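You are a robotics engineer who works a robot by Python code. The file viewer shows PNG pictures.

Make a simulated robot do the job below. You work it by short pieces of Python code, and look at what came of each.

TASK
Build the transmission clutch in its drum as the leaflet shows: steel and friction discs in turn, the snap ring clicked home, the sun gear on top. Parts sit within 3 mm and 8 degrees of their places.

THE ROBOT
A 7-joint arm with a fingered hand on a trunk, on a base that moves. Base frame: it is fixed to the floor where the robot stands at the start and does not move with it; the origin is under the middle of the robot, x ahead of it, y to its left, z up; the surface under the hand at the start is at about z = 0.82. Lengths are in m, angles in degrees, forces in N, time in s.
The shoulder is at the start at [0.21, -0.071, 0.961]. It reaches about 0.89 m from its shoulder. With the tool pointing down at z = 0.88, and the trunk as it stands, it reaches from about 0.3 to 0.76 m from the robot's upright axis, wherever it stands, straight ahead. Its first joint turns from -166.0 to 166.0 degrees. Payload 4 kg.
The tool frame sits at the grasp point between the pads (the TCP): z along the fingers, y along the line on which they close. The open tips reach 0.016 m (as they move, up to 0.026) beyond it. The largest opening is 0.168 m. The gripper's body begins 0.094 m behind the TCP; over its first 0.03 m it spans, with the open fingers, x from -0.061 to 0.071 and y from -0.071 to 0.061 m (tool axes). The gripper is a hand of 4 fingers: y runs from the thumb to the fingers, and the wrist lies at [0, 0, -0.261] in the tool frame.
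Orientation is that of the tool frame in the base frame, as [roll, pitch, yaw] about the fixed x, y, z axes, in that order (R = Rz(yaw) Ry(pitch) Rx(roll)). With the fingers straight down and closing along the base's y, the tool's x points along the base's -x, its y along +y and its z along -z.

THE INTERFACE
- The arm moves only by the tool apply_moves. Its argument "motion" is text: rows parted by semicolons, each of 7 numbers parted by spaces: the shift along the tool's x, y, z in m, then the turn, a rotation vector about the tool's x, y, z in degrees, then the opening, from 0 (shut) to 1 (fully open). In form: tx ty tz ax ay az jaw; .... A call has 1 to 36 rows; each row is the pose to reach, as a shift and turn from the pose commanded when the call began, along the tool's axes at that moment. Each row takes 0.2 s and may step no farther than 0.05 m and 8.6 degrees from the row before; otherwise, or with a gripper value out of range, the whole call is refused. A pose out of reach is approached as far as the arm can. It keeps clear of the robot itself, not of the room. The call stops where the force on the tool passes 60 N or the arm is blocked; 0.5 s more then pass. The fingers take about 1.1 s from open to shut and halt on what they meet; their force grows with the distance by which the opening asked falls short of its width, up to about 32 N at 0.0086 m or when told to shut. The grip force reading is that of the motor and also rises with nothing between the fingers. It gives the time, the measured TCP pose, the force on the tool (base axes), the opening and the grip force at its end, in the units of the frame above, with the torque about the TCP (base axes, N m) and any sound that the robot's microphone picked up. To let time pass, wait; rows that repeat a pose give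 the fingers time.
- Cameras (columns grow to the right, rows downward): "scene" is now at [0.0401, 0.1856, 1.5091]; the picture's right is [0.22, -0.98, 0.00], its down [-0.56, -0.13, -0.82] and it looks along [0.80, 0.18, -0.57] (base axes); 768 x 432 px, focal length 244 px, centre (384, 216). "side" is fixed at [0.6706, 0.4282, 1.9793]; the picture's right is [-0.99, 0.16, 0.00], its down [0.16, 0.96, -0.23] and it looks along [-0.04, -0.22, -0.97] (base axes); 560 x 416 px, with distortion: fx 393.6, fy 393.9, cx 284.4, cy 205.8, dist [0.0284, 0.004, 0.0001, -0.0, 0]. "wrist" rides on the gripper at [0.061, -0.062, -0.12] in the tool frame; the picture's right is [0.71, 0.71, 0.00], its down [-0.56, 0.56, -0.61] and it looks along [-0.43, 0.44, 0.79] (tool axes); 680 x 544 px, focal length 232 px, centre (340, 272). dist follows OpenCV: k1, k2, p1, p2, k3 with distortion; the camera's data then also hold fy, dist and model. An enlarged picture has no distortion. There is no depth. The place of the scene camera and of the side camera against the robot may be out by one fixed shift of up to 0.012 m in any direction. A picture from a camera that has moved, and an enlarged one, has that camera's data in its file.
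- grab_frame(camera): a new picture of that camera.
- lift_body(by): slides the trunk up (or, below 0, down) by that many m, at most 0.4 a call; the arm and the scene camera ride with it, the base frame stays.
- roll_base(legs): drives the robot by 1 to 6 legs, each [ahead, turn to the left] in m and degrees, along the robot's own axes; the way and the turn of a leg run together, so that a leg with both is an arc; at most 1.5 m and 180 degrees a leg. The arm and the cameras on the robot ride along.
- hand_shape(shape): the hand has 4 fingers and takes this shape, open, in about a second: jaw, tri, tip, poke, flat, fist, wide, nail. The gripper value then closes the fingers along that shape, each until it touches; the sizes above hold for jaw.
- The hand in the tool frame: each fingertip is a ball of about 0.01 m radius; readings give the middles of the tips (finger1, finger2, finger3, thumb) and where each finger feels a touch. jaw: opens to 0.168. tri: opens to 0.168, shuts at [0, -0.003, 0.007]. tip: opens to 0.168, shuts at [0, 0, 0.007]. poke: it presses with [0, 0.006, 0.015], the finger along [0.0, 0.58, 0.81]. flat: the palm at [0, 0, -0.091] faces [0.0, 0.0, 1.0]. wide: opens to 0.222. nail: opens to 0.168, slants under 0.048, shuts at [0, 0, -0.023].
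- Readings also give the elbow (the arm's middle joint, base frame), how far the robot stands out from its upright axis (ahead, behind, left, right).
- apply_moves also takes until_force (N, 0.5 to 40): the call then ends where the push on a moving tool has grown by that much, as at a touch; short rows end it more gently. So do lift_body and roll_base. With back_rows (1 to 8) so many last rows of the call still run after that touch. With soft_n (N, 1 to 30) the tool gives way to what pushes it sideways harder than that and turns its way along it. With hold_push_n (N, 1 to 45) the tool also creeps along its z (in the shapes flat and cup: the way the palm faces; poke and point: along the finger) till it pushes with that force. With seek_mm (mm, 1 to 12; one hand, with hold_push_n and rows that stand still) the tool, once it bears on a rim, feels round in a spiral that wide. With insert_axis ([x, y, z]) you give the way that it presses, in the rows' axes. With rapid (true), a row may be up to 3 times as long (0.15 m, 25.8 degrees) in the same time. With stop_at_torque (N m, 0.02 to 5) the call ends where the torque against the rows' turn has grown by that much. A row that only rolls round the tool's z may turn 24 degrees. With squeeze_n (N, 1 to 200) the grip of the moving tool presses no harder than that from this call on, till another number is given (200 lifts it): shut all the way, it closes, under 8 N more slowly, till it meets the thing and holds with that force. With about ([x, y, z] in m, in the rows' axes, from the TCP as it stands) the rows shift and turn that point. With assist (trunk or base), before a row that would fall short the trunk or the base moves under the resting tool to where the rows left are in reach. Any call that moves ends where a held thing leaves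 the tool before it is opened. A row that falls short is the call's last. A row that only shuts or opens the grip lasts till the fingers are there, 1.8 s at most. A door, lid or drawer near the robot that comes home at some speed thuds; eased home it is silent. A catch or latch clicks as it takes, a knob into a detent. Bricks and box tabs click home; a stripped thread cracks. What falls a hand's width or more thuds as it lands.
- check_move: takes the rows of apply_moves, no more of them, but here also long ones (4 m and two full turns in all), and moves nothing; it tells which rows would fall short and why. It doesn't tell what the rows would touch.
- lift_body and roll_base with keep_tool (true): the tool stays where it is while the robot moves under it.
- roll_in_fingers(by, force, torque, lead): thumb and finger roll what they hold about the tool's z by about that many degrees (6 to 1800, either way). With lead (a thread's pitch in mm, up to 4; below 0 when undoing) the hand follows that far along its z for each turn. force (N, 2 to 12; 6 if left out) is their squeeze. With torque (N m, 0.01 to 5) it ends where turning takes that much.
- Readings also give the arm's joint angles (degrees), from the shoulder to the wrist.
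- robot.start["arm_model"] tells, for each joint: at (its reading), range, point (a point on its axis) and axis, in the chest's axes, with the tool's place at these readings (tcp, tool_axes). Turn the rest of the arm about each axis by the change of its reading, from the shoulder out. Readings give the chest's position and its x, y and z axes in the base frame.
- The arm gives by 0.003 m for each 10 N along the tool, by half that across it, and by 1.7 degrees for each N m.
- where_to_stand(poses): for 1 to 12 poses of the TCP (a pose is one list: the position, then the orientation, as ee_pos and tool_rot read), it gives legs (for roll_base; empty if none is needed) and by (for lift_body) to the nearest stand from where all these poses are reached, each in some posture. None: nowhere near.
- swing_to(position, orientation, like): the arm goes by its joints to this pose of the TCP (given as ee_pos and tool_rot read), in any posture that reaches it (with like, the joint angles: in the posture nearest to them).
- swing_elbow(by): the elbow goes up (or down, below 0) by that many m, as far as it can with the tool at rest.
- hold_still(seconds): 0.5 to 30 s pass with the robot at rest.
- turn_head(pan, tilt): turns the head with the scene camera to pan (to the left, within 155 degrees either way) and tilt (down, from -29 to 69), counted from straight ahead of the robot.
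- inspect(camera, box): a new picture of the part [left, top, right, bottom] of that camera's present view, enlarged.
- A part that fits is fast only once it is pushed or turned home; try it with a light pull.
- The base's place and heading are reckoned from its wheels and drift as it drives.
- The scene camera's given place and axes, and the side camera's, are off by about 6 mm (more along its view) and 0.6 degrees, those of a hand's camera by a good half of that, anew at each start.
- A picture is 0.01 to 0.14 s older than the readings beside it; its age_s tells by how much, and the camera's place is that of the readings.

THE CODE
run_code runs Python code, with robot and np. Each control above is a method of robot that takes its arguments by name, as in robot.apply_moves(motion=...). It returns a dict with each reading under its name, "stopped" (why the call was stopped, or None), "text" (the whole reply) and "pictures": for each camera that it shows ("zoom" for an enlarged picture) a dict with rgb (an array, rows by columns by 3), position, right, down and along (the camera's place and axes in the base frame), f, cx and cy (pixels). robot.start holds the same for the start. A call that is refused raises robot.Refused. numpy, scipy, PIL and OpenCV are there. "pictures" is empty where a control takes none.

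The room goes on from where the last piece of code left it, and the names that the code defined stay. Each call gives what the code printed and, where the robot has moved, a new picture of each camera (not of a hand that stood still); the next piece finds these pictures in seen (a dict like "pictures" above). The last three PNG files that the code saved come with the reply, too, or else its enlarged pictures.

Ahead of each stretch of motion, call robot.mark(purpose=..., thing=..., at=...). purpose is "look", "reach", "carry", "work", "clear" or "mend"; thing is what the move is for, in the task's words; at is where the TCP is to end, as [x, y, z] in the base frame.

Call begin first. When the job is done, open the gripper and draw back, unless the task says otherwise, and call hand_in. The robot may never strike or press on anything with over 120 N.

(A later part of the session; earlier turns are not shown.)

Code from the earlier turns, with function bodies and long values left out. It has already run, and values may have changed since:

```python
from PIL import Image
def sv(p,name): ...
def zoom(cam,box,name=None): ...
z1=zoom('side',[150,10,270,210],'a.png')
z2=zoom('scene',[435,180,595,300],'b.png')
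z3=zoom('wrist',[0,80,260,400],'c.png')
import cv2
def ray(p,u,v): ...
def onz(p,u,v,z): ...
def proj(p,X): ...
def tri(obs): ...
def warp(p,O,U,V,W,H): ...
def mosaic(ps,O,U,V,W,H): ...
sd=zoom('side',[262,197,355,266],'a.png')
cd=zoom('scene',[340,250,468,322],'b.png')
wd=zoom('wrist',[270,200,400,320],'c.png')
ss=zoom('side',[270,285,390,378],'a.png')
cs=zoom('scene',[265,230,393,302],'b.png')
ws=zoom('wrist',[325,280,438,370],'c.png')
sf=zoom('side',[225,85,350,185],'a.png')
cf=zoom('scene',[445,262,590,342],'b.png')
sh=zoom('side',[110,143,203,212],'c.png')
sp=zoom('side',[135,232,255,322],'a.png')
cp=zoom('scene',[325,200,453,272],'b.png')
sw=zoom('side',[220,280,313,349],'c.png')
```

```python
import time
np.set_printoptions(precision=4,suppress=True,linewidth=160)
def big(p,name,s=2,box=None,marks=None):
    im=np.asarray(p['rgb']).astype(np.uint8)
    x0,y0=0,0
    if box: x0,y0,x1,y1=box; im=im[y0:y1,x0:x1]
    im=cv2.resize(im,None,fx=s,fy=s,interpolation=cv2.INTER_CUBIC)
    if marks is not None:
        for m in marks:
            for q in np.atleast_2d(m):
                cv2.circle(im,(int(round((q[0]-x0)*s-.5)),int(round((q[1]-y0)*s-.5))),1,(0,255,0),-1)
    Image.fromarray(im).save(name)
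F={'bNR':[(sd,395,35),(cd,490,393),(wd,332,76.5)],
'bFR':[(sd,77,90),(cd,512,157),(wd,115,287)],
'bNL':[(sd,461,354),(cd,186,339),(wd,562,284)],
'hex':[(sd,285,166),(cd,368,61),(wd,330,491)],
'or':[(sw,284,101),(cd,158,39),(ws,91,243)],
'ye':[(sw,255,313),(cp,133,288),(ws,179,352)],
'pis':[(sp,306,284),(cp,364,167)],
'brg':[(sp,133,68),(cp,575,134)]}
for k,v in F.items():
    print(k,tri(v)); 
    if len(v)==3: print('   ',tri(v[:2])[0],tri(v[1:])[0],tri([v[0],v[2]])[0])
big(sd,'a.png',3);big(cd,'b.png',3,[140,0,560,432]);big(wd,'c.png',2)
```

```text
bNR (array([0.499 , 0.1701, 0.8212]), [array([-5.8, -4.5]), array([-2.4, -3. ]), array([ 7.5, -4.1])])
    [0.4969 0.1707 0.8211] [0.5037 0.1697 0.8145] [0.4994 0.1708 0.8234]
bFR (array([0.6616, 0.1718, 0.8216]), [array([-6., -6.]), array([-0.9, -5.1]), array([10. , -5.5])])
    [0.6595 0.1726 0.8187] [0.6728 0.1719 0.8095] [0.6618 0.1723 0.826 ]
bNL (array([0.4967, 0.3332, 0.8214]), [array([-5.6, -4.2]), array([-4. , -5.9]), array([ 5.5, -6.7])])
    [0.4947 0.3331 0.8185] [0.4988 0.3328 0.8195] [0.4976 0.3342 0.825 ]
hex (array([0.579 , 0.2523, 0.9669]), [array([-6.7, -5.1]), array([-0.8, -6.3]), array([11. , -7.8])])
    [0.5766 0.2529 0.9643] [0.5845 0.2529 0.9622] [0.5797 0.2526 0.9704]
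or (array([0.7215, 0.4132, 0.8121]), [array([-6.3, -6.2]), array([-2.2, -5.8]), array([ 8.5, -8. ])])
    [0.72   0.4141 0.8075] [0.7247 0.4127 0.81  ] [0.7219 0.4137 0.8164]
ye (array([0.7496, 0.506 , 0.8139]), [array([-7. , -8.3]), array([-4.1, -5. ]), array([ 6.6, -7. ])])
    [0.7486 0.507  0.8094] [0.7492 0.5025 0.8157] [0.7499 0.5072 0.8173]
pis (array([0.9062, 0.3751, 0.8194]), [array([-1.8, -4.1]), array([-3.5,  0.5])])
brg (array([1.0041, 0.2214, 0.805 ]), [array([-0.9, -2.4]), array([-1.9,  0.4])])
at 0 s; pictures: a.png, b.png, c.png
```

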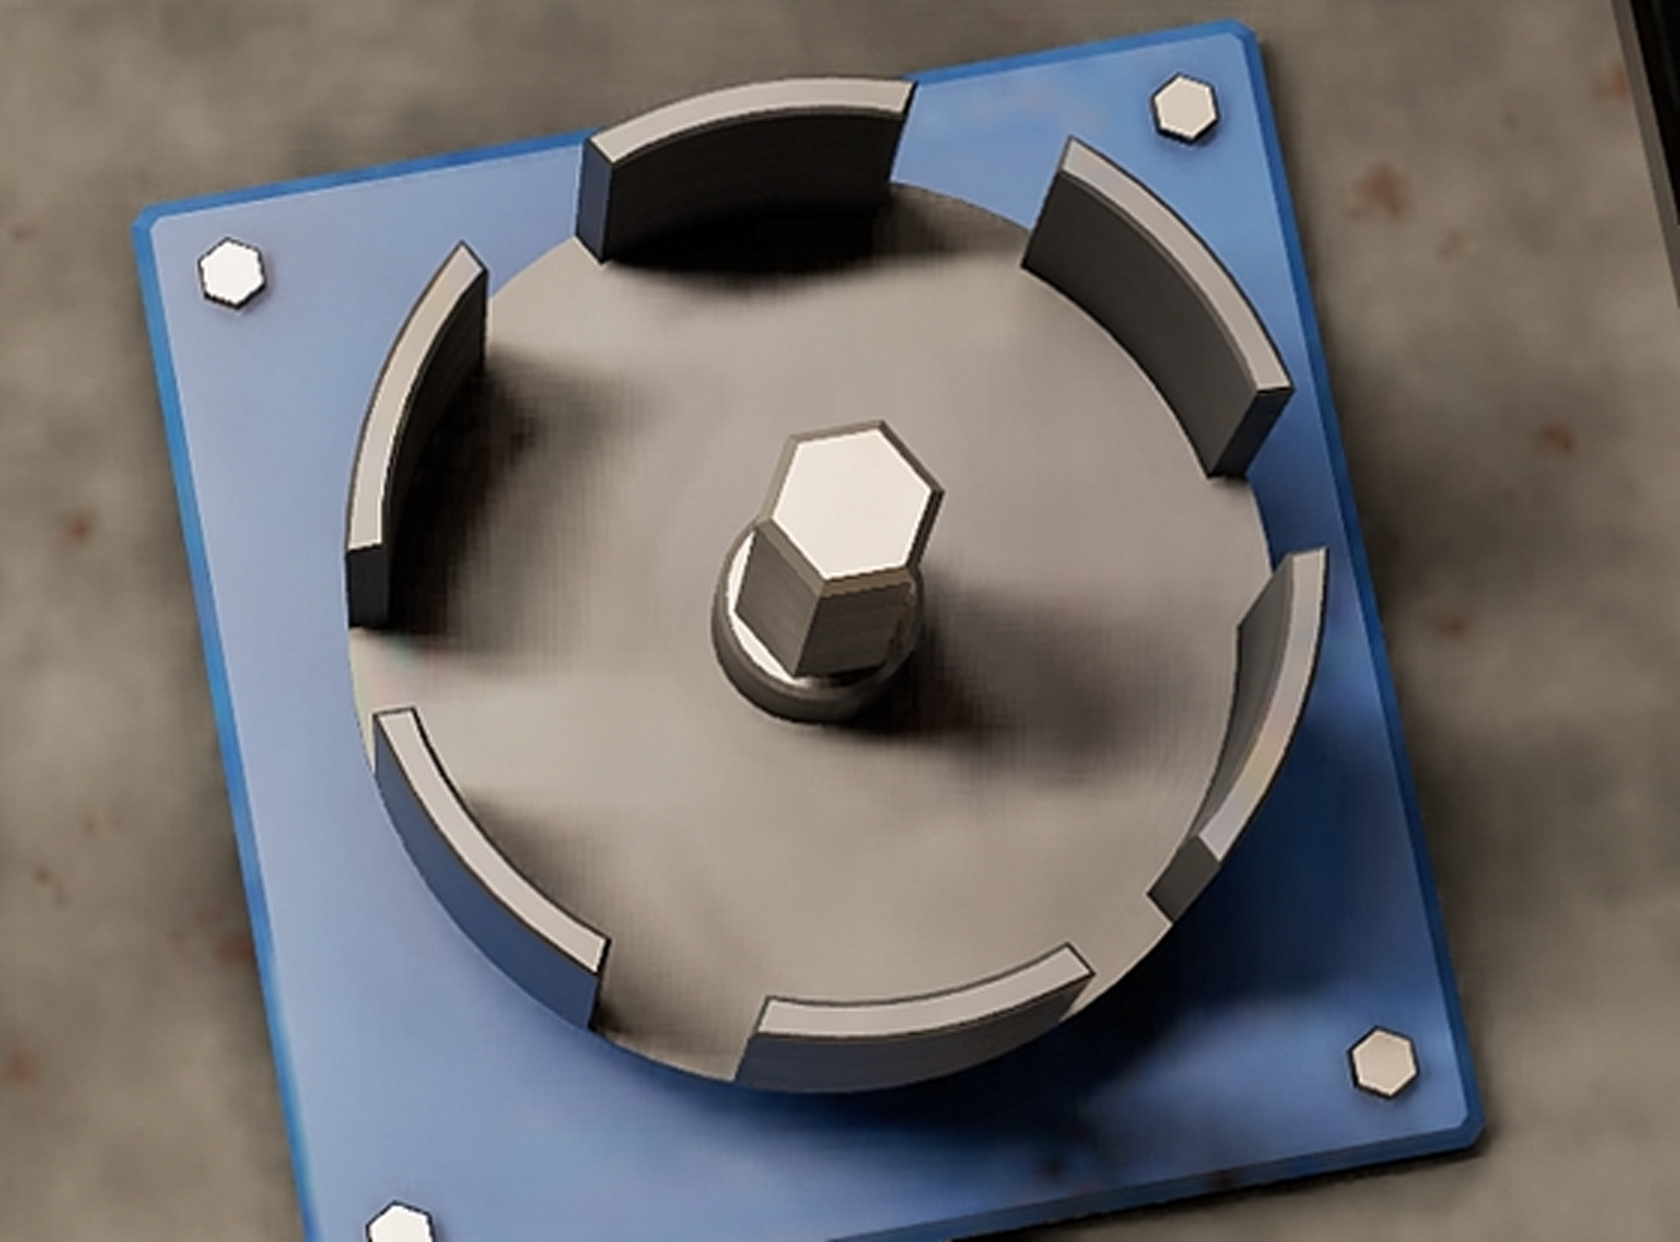

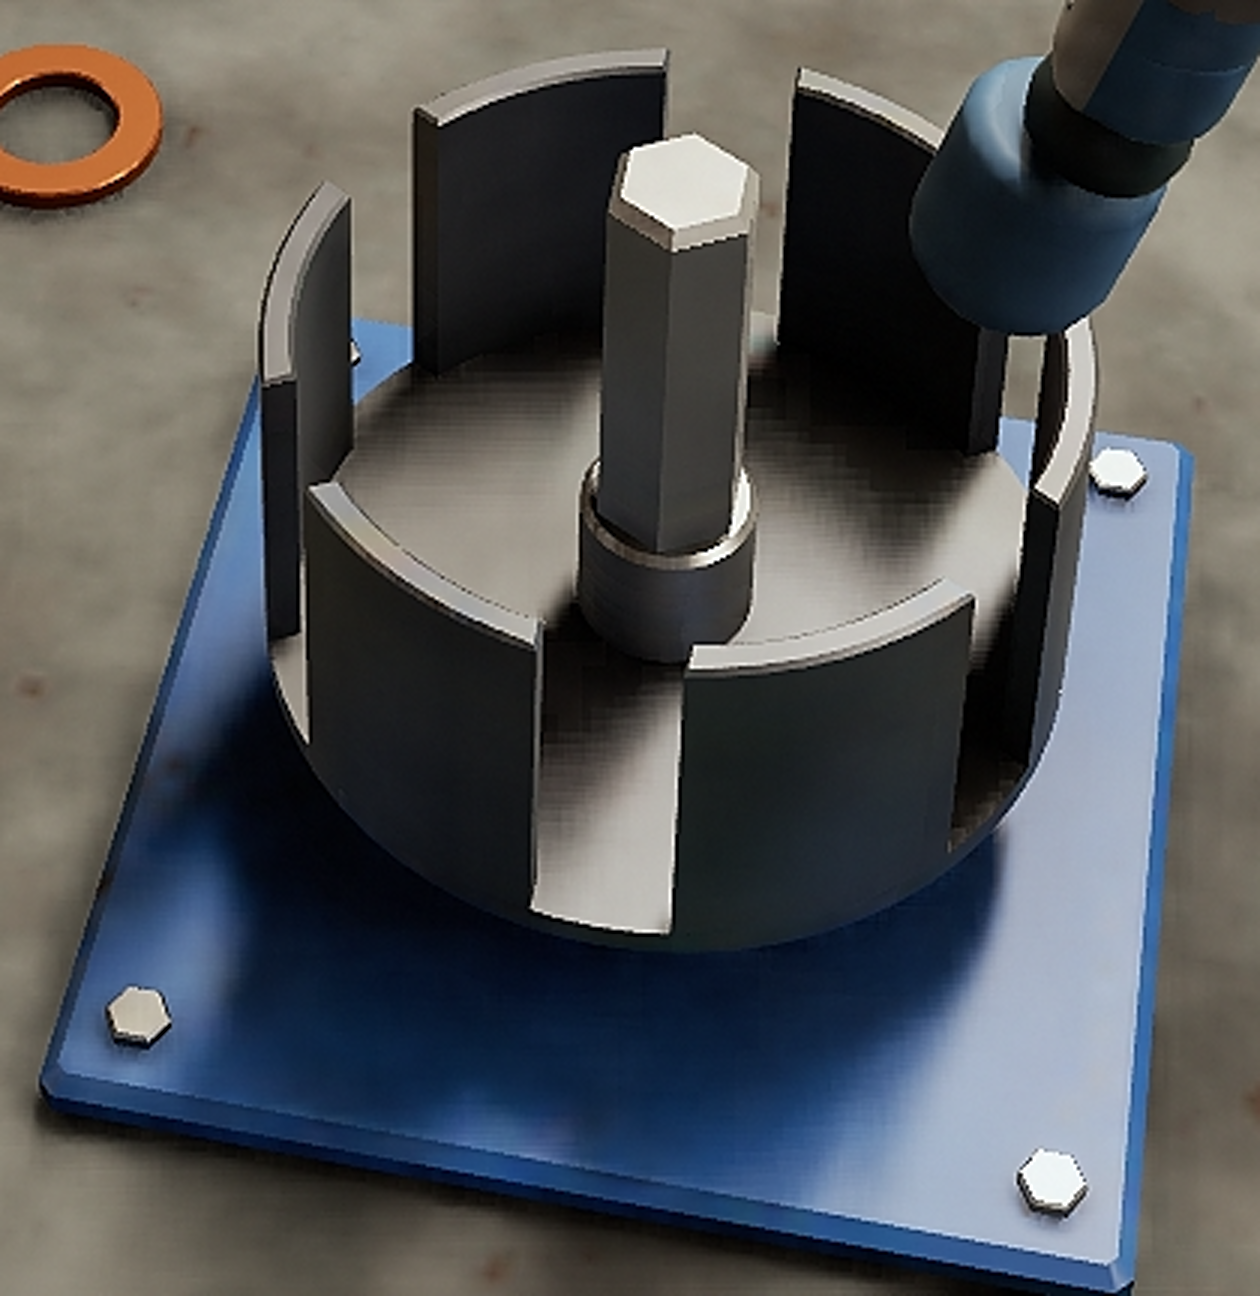

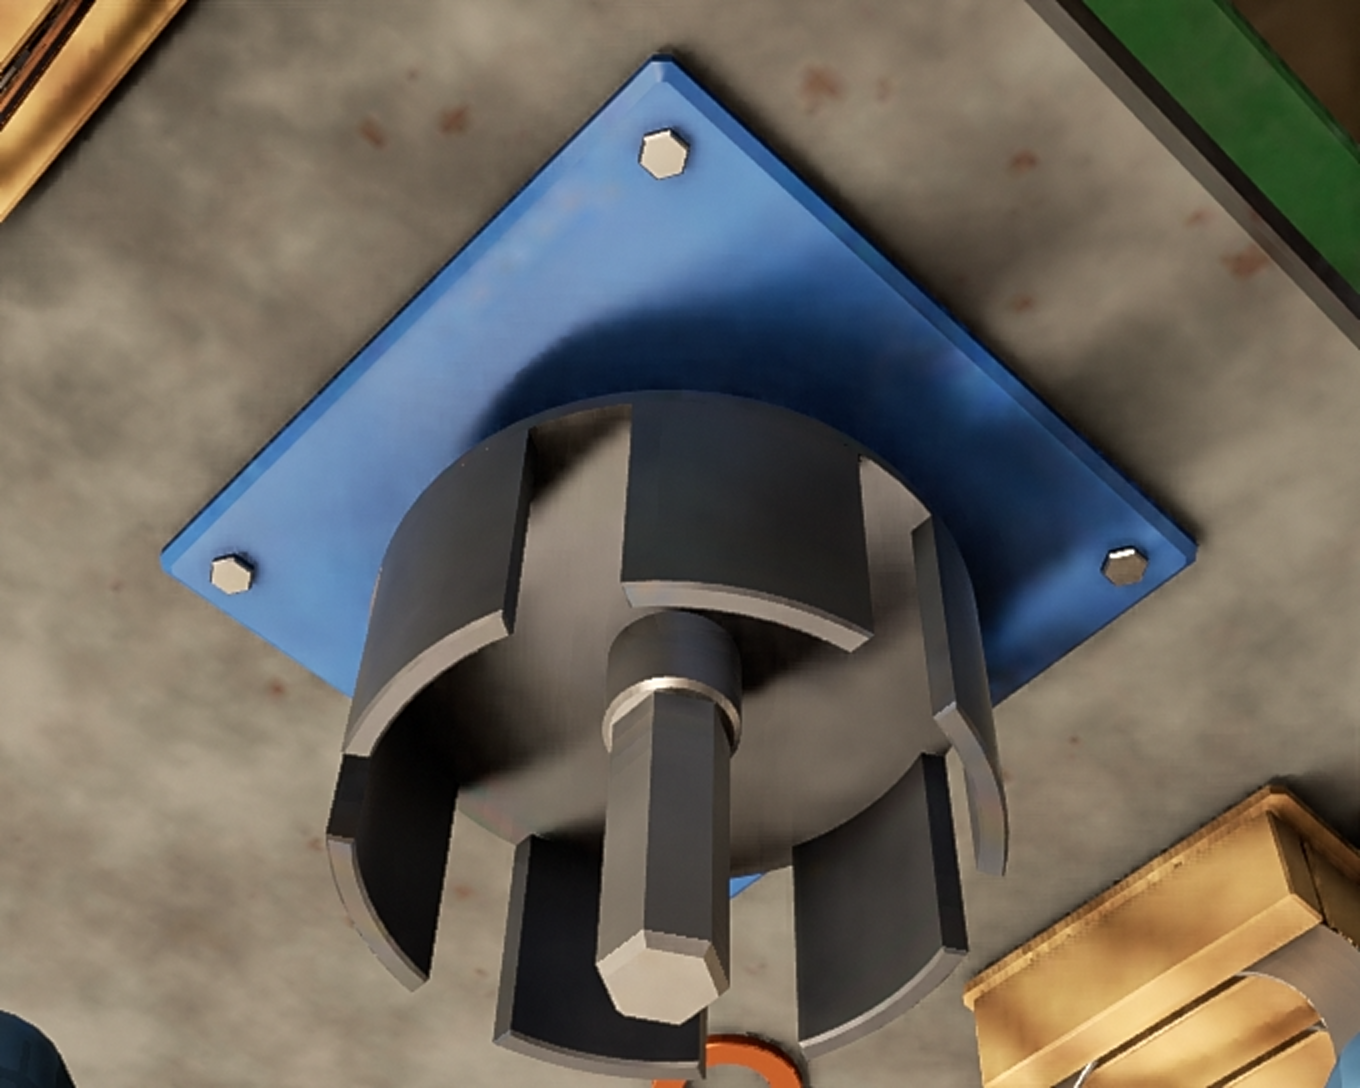

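```python
from scipy.spatial.transform import Rotation as Rot
from scipy.optimize import least_squares
def Rof(r): return Rot.from_euler('xyz',r['tool_rot'],degrees=True).as_matrix()
def Pof(r): return np.array(r['ee_pos'],float)
CAL={'side':np.zeros(6),'scene':np.zeros(6),'wrist':np.zeros(6)}
def corr(p,c):
    # correction in the camera's own axes: shift(3), rotvec(3)
    M=np.array([p['right'],p['down'],p['along']],float).T
    U,_,Vt=np.linalg.svd(M);M=U@Vt
    q=dict(p);q['position']=np.array(p['position'])+M@c[:3]
    M2=M@Rot.from_rotvec(c[3:]).as_matrix()
    q['right'],q['down'],q['along']=M2.T
    return q
for p in (sd,ss,sf,sh,sp,sw,z1): p['cam']='side'
for p in (cd,cs,cf,cp,z2): p['cam']='scene'
for p in (wd,ws,z3): p['cam']='wrist'
# drum features: (slot,side,'o'/'i','t'/'f'), ('h',k), ('b',deg)
OS=[((0,-1,'o','t'),349,547),((0,-1,'i','t'),381,543),((0,1,'o','t'),374,712),((0,1,'i','t'),413,709),((0,-1,'o','f'),352,626),((0,-1,'i','f'),388,622),
((1,-1,'o','t'),597,973),((1,-1,'i','t'),607,939),((1,1,'o','t'),760,1033),((1,1,'i','t'),768,998),((1,-1,'o','f'),591,1029),((1,1,'o','f'),735,1080),
((2,-1,'o','t'),1092,972),((2,-1,'i','t'),1070,945),((2,1,'o','t'),1219,860),((2,1,'i','t'),1198,836),((2,1,'o','f'),1171,922),((2,1,'i','f'),1148,894),
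((3,-1,'o','t'),1326,549),((3,-1,'i','t'),1292,553),((3,1,'o','t'),1291,386),((3,1,'i','t'),1259,389),((3,1,'i','f'),1208,476),((3,1,'o','f'),1245,473),
((4,-1,'o','t'),1073,138),((4,-1,'i','t'),1064,166),((4,1,'o','t'),915,83),((4,1,'i','t'),905,111),((4,-1,'i','f'),1023,266),
((5,-1,'o','t'),593,137),((5,-1,'i','t'),611,162),((5,1,'o','t'),464,244),((5,1,'i','t'),484,269),((5,-1,'i','f'),604,263),((5,-1,'o','f'),577,236),
(('h',0),774,515),(('h',1),831,578),(('h',2),907,564),(('h',3),930,492),(('h',4),878,430),(('h',5),797,443),
(('b',315),232,271),(('b',225),1186,106),(('b',135),1384,1061)]
OC=[((3,-1,'o','t'),535,645),((3,-1,'i','t'),540,620),((3,1,'o','t'),692,670),((3,1,'i','t'),692,647),((3,-1,'o','f'),532,908),((3,1,'o','f'),670,933),
((4,-1,'o','t'),971,598),((4,-1,'i','t'),946,579),((4,-1,'o','f'),950,850),((4,1,'o','t'),1055,503),((4,1,'i','t'),1034,490),
((2,1,'o','t'),310,488),((2,1,'i','t'),333,483),((2,-1,'o','t'),264,381),((2,-1,'i','t'),293,377),((2,-1,'o','f'),272,640),((2,-1,'i','f'),299,634),
((1,1,'o','t'),328,183),((1,1,'i','t'),346,198),((1,-1,'o','t'),418,108),((1,-1,'i','t'),437,123),((1,-1,'i','f'),438,374),
((0,1,'o','t'),667,50),((0,1,'i','t'),665,68),((0,-1,'o','t'),801,68),((0,-1,'i','t'),799,86),
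(('h',3),675,229),(('h',4),740,214),(('h',5),748,166),(('h',0),696,134),(('h',1),634,148),(('h',2),621,196),
(('b',135),139,1013),(('b',225),1052,1178),(('b',315),1117,469)]
OW=[(('h',4),649,948),(('h',3),706,958),(('h',2),719,994),(('h',1),679,1022),(('h',0),622,1013),(('h',5),604,975),
((4,-1,'o','t'),624,586),((4,-1,'i','t'),632,605),((4,-1,'o','f'),631,405),((4,1,'o','t'),502,614),((4,1,'i','t'),509,635),((4,1,'o','f'),530,430),
((3,1,'o','t'),869,637),((3,1,'i','t'),851,651),((3,1,'o','f'),861,455),((3,-1,'o','t'),951,706),((3,-1,'i','t'),935,717),((3,-1,'o','f'),932,513),((3,-1,'i','f'),913,531),
(('b',225),664,157),(('b',315),231,576),(('b',135),1125,570)]
DOBS=[(sd,k,u/3,v/3) for k,u,v in OS]+[(cd,k,u/3+140,v/3) for k,u,v in OC]+[(wd,k,u/2,v/2) for k,u,v in OW]
DN=['x','y','psi','Ro','Ri','ao','ai','zf','zt','zh','rh','rb','zb']
D0=np.array([.579,.252,0.01,.076,.071,.18,.18,.85,.92,.967,.012,.115,.821])
def dpt(D,k):
    x,y,psi,Ro,Ri,ao,ai,zf,zt,zh,rh,rb,zb=D
    if k[0]=='h': a=psi+k[1]*np.pi/3;r=rh;z=zh
    elif k[0]=='b': a=psi+np.radians(k[1]);r=rb;z=zb
    else:
        r,h=(Ro,ao) if k[2]=='o' else (Ri,ai)
        if k[3]=='t': r+= -0.0004 if k[2]=='o' else 0.0004
        a=psi+k[0]*np.pi/3+k[1]*h; z=zt if k[3]=='t' else zf
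    return np.array([x+r*np.cos(a),y+r*np.sin(a),z])
FREE={'or':F['or'],'ye':[F['ye'][0],F['ye'][2]],'pis':F['pis'],'brg':F['brg'],'TL':[(z1,218,335),(z2,176,33)],'BL':[(z1,369,376),(z2,138,325)],'BR':[(z1,335,122),(z2,589,397)]}
def res(x):
    C={'side':x[0:6],'scene':x[6:12],'wrist':x[12:18]};D=x[18:31];r=[]
    cc={}
    def cam(p):
        if id(p) not in cc: cc[id(p)]=corr(p,C[p['cam']])
        return cc[id(p)]
    for p,k,u,v in DOBS: r+=list((proj(cam(p),dpt(D,k))-[u,v])/0.7)
    for i,(k,o) in enumerate(FREE.items()):
        for p,u,v in o: r+=list((proj(cam(p),x[31+3*i:34+3*i])-[u,v])/1.2)
    r+=list(x[0:3]/.006)+list(x[3:6]/.007)+list(x[6:9]/.006)+list(x[9:12]/.007)+list(x[12:15]/.0025)+list(x[15:18]/.004)
    return np.array(r)
x0=np.concatenate([np.zeros(18),D0]+[tri(o)[0] for o in FREE.values()])
s=least_squares(res,x0,x_scale=0.01)
print(np.sqrt(np.mean(s.fun**2)));print(s.x[:18].reshape(3,6));print(dict(zip(DN,s.x[18:31].round(4))))
print(dict(zip(FREE,s.x[31:].reshape(-1,3))))
cov=np.linalg.inv(s.jac.T@s.jac);print(np.sqrt(np.diag(cov))[18:31])
CAL={'side':s.x[0:6],'scene':s.x[6:12],'wrist':s.x[12:18]};D=s.x[18:31]
def C_(p): return corr(p,CAL[p['cam']])
def zoom(cam,box,name=None):
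    r=robot.inspect(camera=cam,box=[int(b) for b in box])
    p=r['pictures']['zoom'];p['cam']=cam
    if name: sv(p,name)
    return p
t1=zoom('scene',[190,270,620,432],'a.png')
t2=zoom('side',[320,60,560,260],'b.png')
t3=zoom('wrist',[200,0,620,300],'c.png')
```

```text
0.8684564191774893
[[-0.0024 -0.003  -0.0002  0.0038 -0.0012  0.0018]
 [ 0.0038 -0.0023 -0.0019  0.0112 -0.0009  0.0054]
 [ 0.0012  0.      0.0009 -0.006  -0.0007 -0.0025]]
{'x': np.float64(0.5802), 'y': np.float64(0.2498), 'psi': np.float64(0.0123), 'Ro': np.float64(0.0731), 'Ri': np.float64(0.0675), 'ao': np.float64(0.1709), 'ai': np.float64(0.1866), 'zf': np.float64(0.8719), 'zt': np.float64(0.9389), 'zh': np.float64(0.9765), 'rh': np.float64(0.0116), 'rb': np.float64(0.1138), 'zb': np.float64(0.835)}
{'or': array([0.7215, 0.4088, 0.8255]), 'ye': array([0.7493, 0.5014, 0.8261]), 'pis': array([0.9044, 0.37  , 0.8403]), 'brg': array([1.0009, 0.2182, 0.8261]), 'TL': array([0.8703, 0.0944, 1.087 ]), 'BL': array([0.7172, 0.0947, 0.8236]), 'BR': array([ 0.7103, -0.3227,  0.8281])}
[0.0027 0.0025 0.0031 0.0005 0.0005 0.0008 0.0009 0.0044 0.0039 0.0037 0.0001 0.0008 0.0046]
at 0 s; pictures: a.png, b.png, c.png
```

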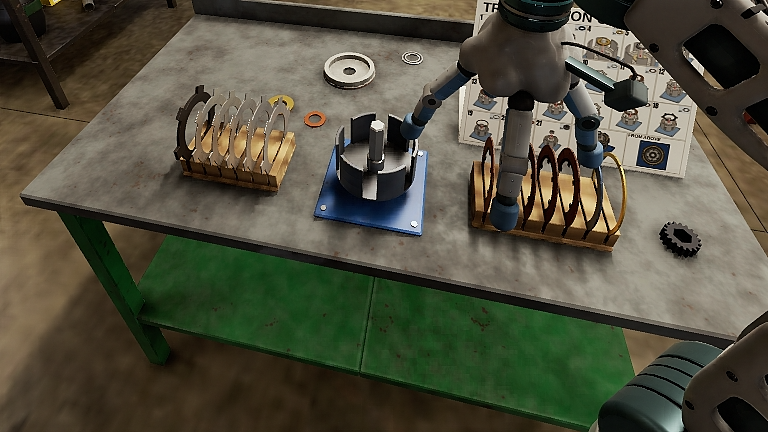

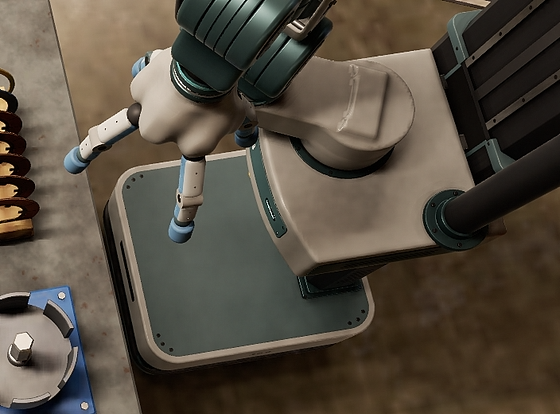

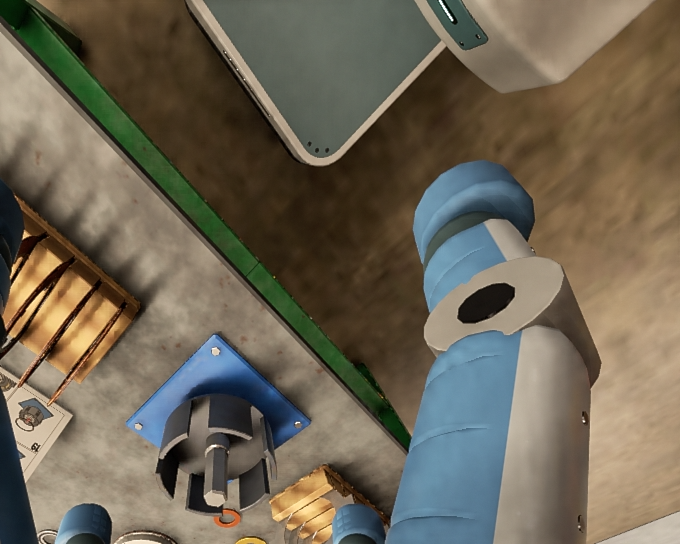

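```python
S0=robot.start['pictures']
for k in S0: S0[k]['cam']=k
T=0.82
def on(p,u,v,z): return onz(C_(p),u,v,z)
def tr(*obs): return tri([(C_(p),u,v) for p,u,v in obs])
print('table front',on(t1,20,196,T),on(t1,730,345,T)[:],on(t1,380,268,T),on(t1,195,14,T))
print('side table', on(S0['side'],318,38,T),on(S0['side'],397,415,T),on(S0['side'],112,68,T),on(S0['side'],141,415,T))
print('shelf joint',tr((t1,361,369),(t3,246,276)))
print('base corner',tr((t2,165,352),(t3,318,150)))
print('chest corner',tr((t2,298,275),(t3,503,92)))
print('leg foot',on(t1,158,364,0))
def circ_fit(p,pts,z):
    P=np.array([on(p,u,v,z)[:2] for u,v in pts]);A=np.c_[2*P,np.ones(len(P))];b=(P**2).sum(1)
    c=np.linalg.lstsq(A,b,rcond=None)[0];return c[:2],np.sqrt(c[2]+c[0]**2+c[1]**2)
print('yellow',circ_fit(sw,[(187,313),(324,313),(255,241),(255,385)],.826),circ_fit(sw,[(219,313),(291,313),(255,276),(255,350)],.826))
print('orange',circ_fit(sw,[(234,101),(334,101),(284,50),(284,152)],.826),circ_fit(sw,[(253,101),(315,101),(284,70),(284,132)],.826))
print('brg',circ_fit(sp,[(91,68),(177,68),(133,25),(133,112)],.826),circ_fit(sp,[(108,68),(160,68),(133,42),(133,94)],.826))
print('pis',circ_fit(sp,[(204,284),(409,284),(306,179),(306,389)],.84),circ_fit(sp,[(221,284),(392,284),(306,196),(306,371)],.84),circ_fit(sp,[(285,282),(339,282),(312,255),(312,310)],.828))
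print('blue',circ_fit(sh,[(250,99),(350,99),(300,51),(300,146)],.83),circ_fit(sh,[(268,98),(333,98),(300,68),(300,129)],.83))
print('hub',on(sh,228,286,.87))
print('sun',tr((z1,429,135),(cf,675,323)))
cp2=zoom('scene',[355,205,440,253],'a.png'); big(cp,'a.png',4,[260,90,640,260])
big(sh,'b.png',3,[120,30,420,410])
big(sp,'c.png',4,[180,160,440,410])
```

```text
table front [0.4112 0.8951 0.82  ] [ 0.4166 -0.2801  0.82  ] [0.4201 0.2144 0.82  ] [1.0995 0.9095 0.82  ]
side table [ 0.424  -0.4026  0.82  ] [0.4243 0.7716 0.82  ] [ 1.1166 -0.402   0.82  ] [1.104  0.6605 0.82  ]
shelf joint (array([0.5033, 0.2603, 0.1873]), [array([-2.9, -4.9]), array([-0.2, -5. ])])
base corner (array([0.208 , 0.1879, 0.1987]), [array([-1.6, -0.4]), array([ 1.6, -0.6])])
chest corner (array([0.1425, 0.1873, 0.8008]), [array([-0.5,  0.1]), array([ 1. , -0.8])])
leg foot [0.441  0.8531 0.    ]
yellow (array([0.749 , 0.5013]), np.float64(0.03188525295970799)) (array([0.7493, 0.5014]), np.float64(0.016570999720745723))
orange (array([0.7214, 0.4087]), np.float64(0.023621518415361375)) (array([0.7214, 0.4087]), np.float64(0.01450318091199665))
brg (array([1.0004, 0.2182]), np.float64(0.027695887528192152)) (array([1.0003, 0.218 ]), np.float64(0.016653849254056004))
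pis (array([0.9039, 0.3696]), np.float64(0.06294155920278785)) (array([0.9039, 0.3696]), np.float64(0.052480365001375165)) (array([0.903 , 0.3695]), np.float64(0.01670971265307775))
blue (array([ 0.9845, -0.0525]), np.float64(0.02581121859401253)) (array([ 0.9843, -0.0524]), np.float64(0.016676239134876314))
hub [1.017 0.055 0.87 ]
sun (array([ 0.5693, -0.2681,  0.8413]), [array([-0. , -0.1]), array([-0.5,  0. ])])
at 0 s; pictures: a.png, b.png, c.png
```

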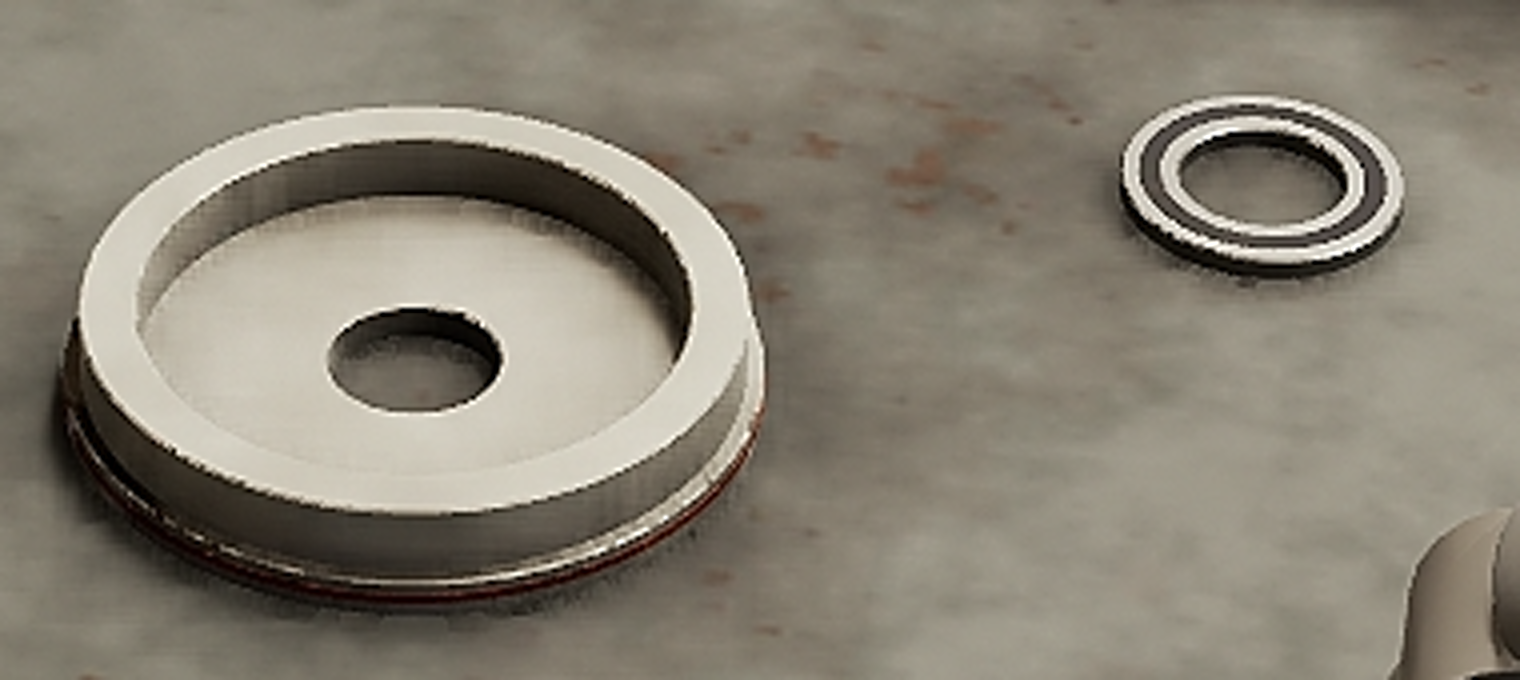

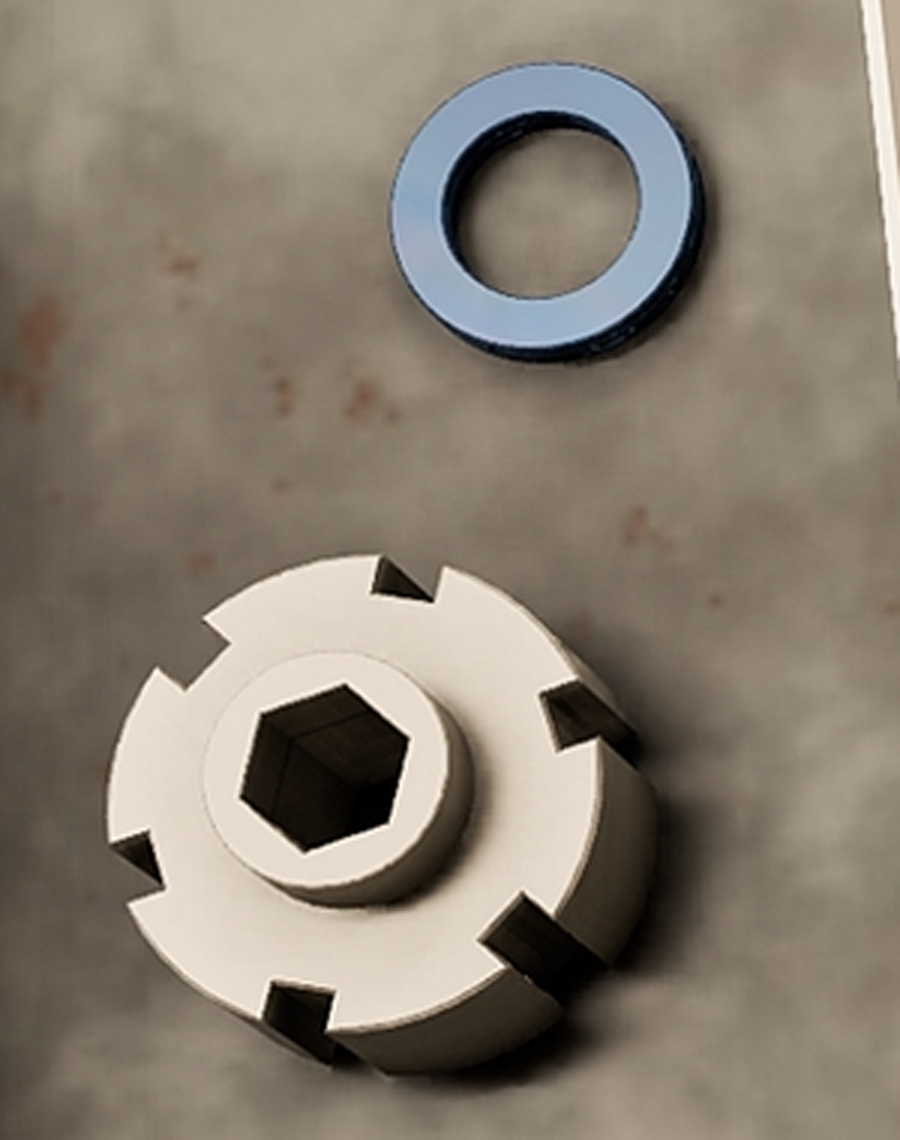

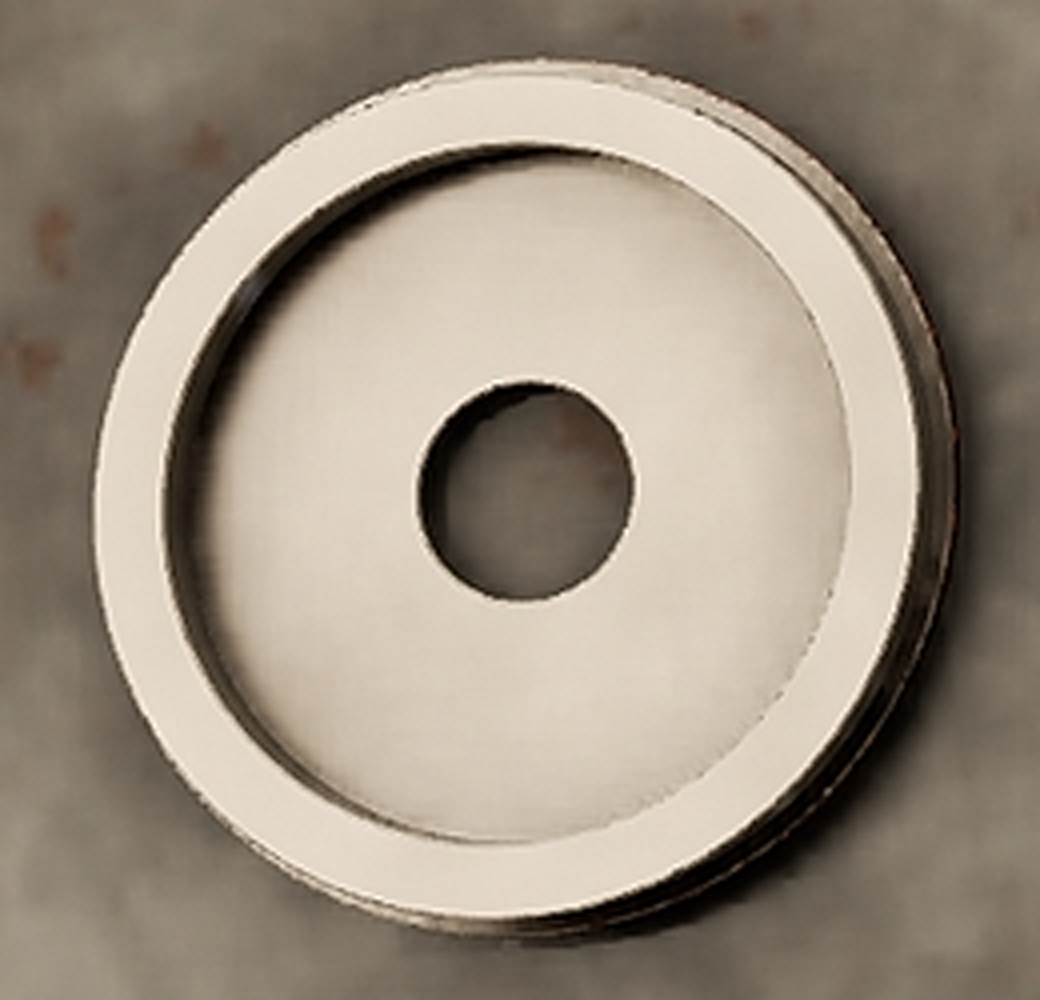

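```python
r0=robot.start
def tips(r): return Pof(r)+np.array(r['fingertips'])@Rof(r).T
def ball_pts(p,c,rad,n=40):
    q=C_(p);d=c-q['position'];d/=np.linalg.norm(d);a=np.cross(d,[0,0,1.]);a/=np.linalg.norm(a);b=np.cross(d,a)
    t=np.linspace(0,2*np.pi,n);return proj(q,c+rad*(np.outer(np.cos(t),a)+np.outer(np.sin(t),b)))
h1=zoom('side',[322,95,415,185]);h2=zoom('scene',[405,190,560,325])
big(h1,'a.png',3,[60,0,500,414],[ball_pts(h1,c,.01) for c in tips(r0)])
big(h2,'b.png',3,[130,0,640,432],[ball_pts(h2,c,.01) for c in tips(r0)])
big(S0['wrist'],'c.png',2,None,[ball_pts(S0['wrist'],c,.01) for c in tips(r0)])
```

```text
at 0 s; pictures: a.png, b.png, c.png
```

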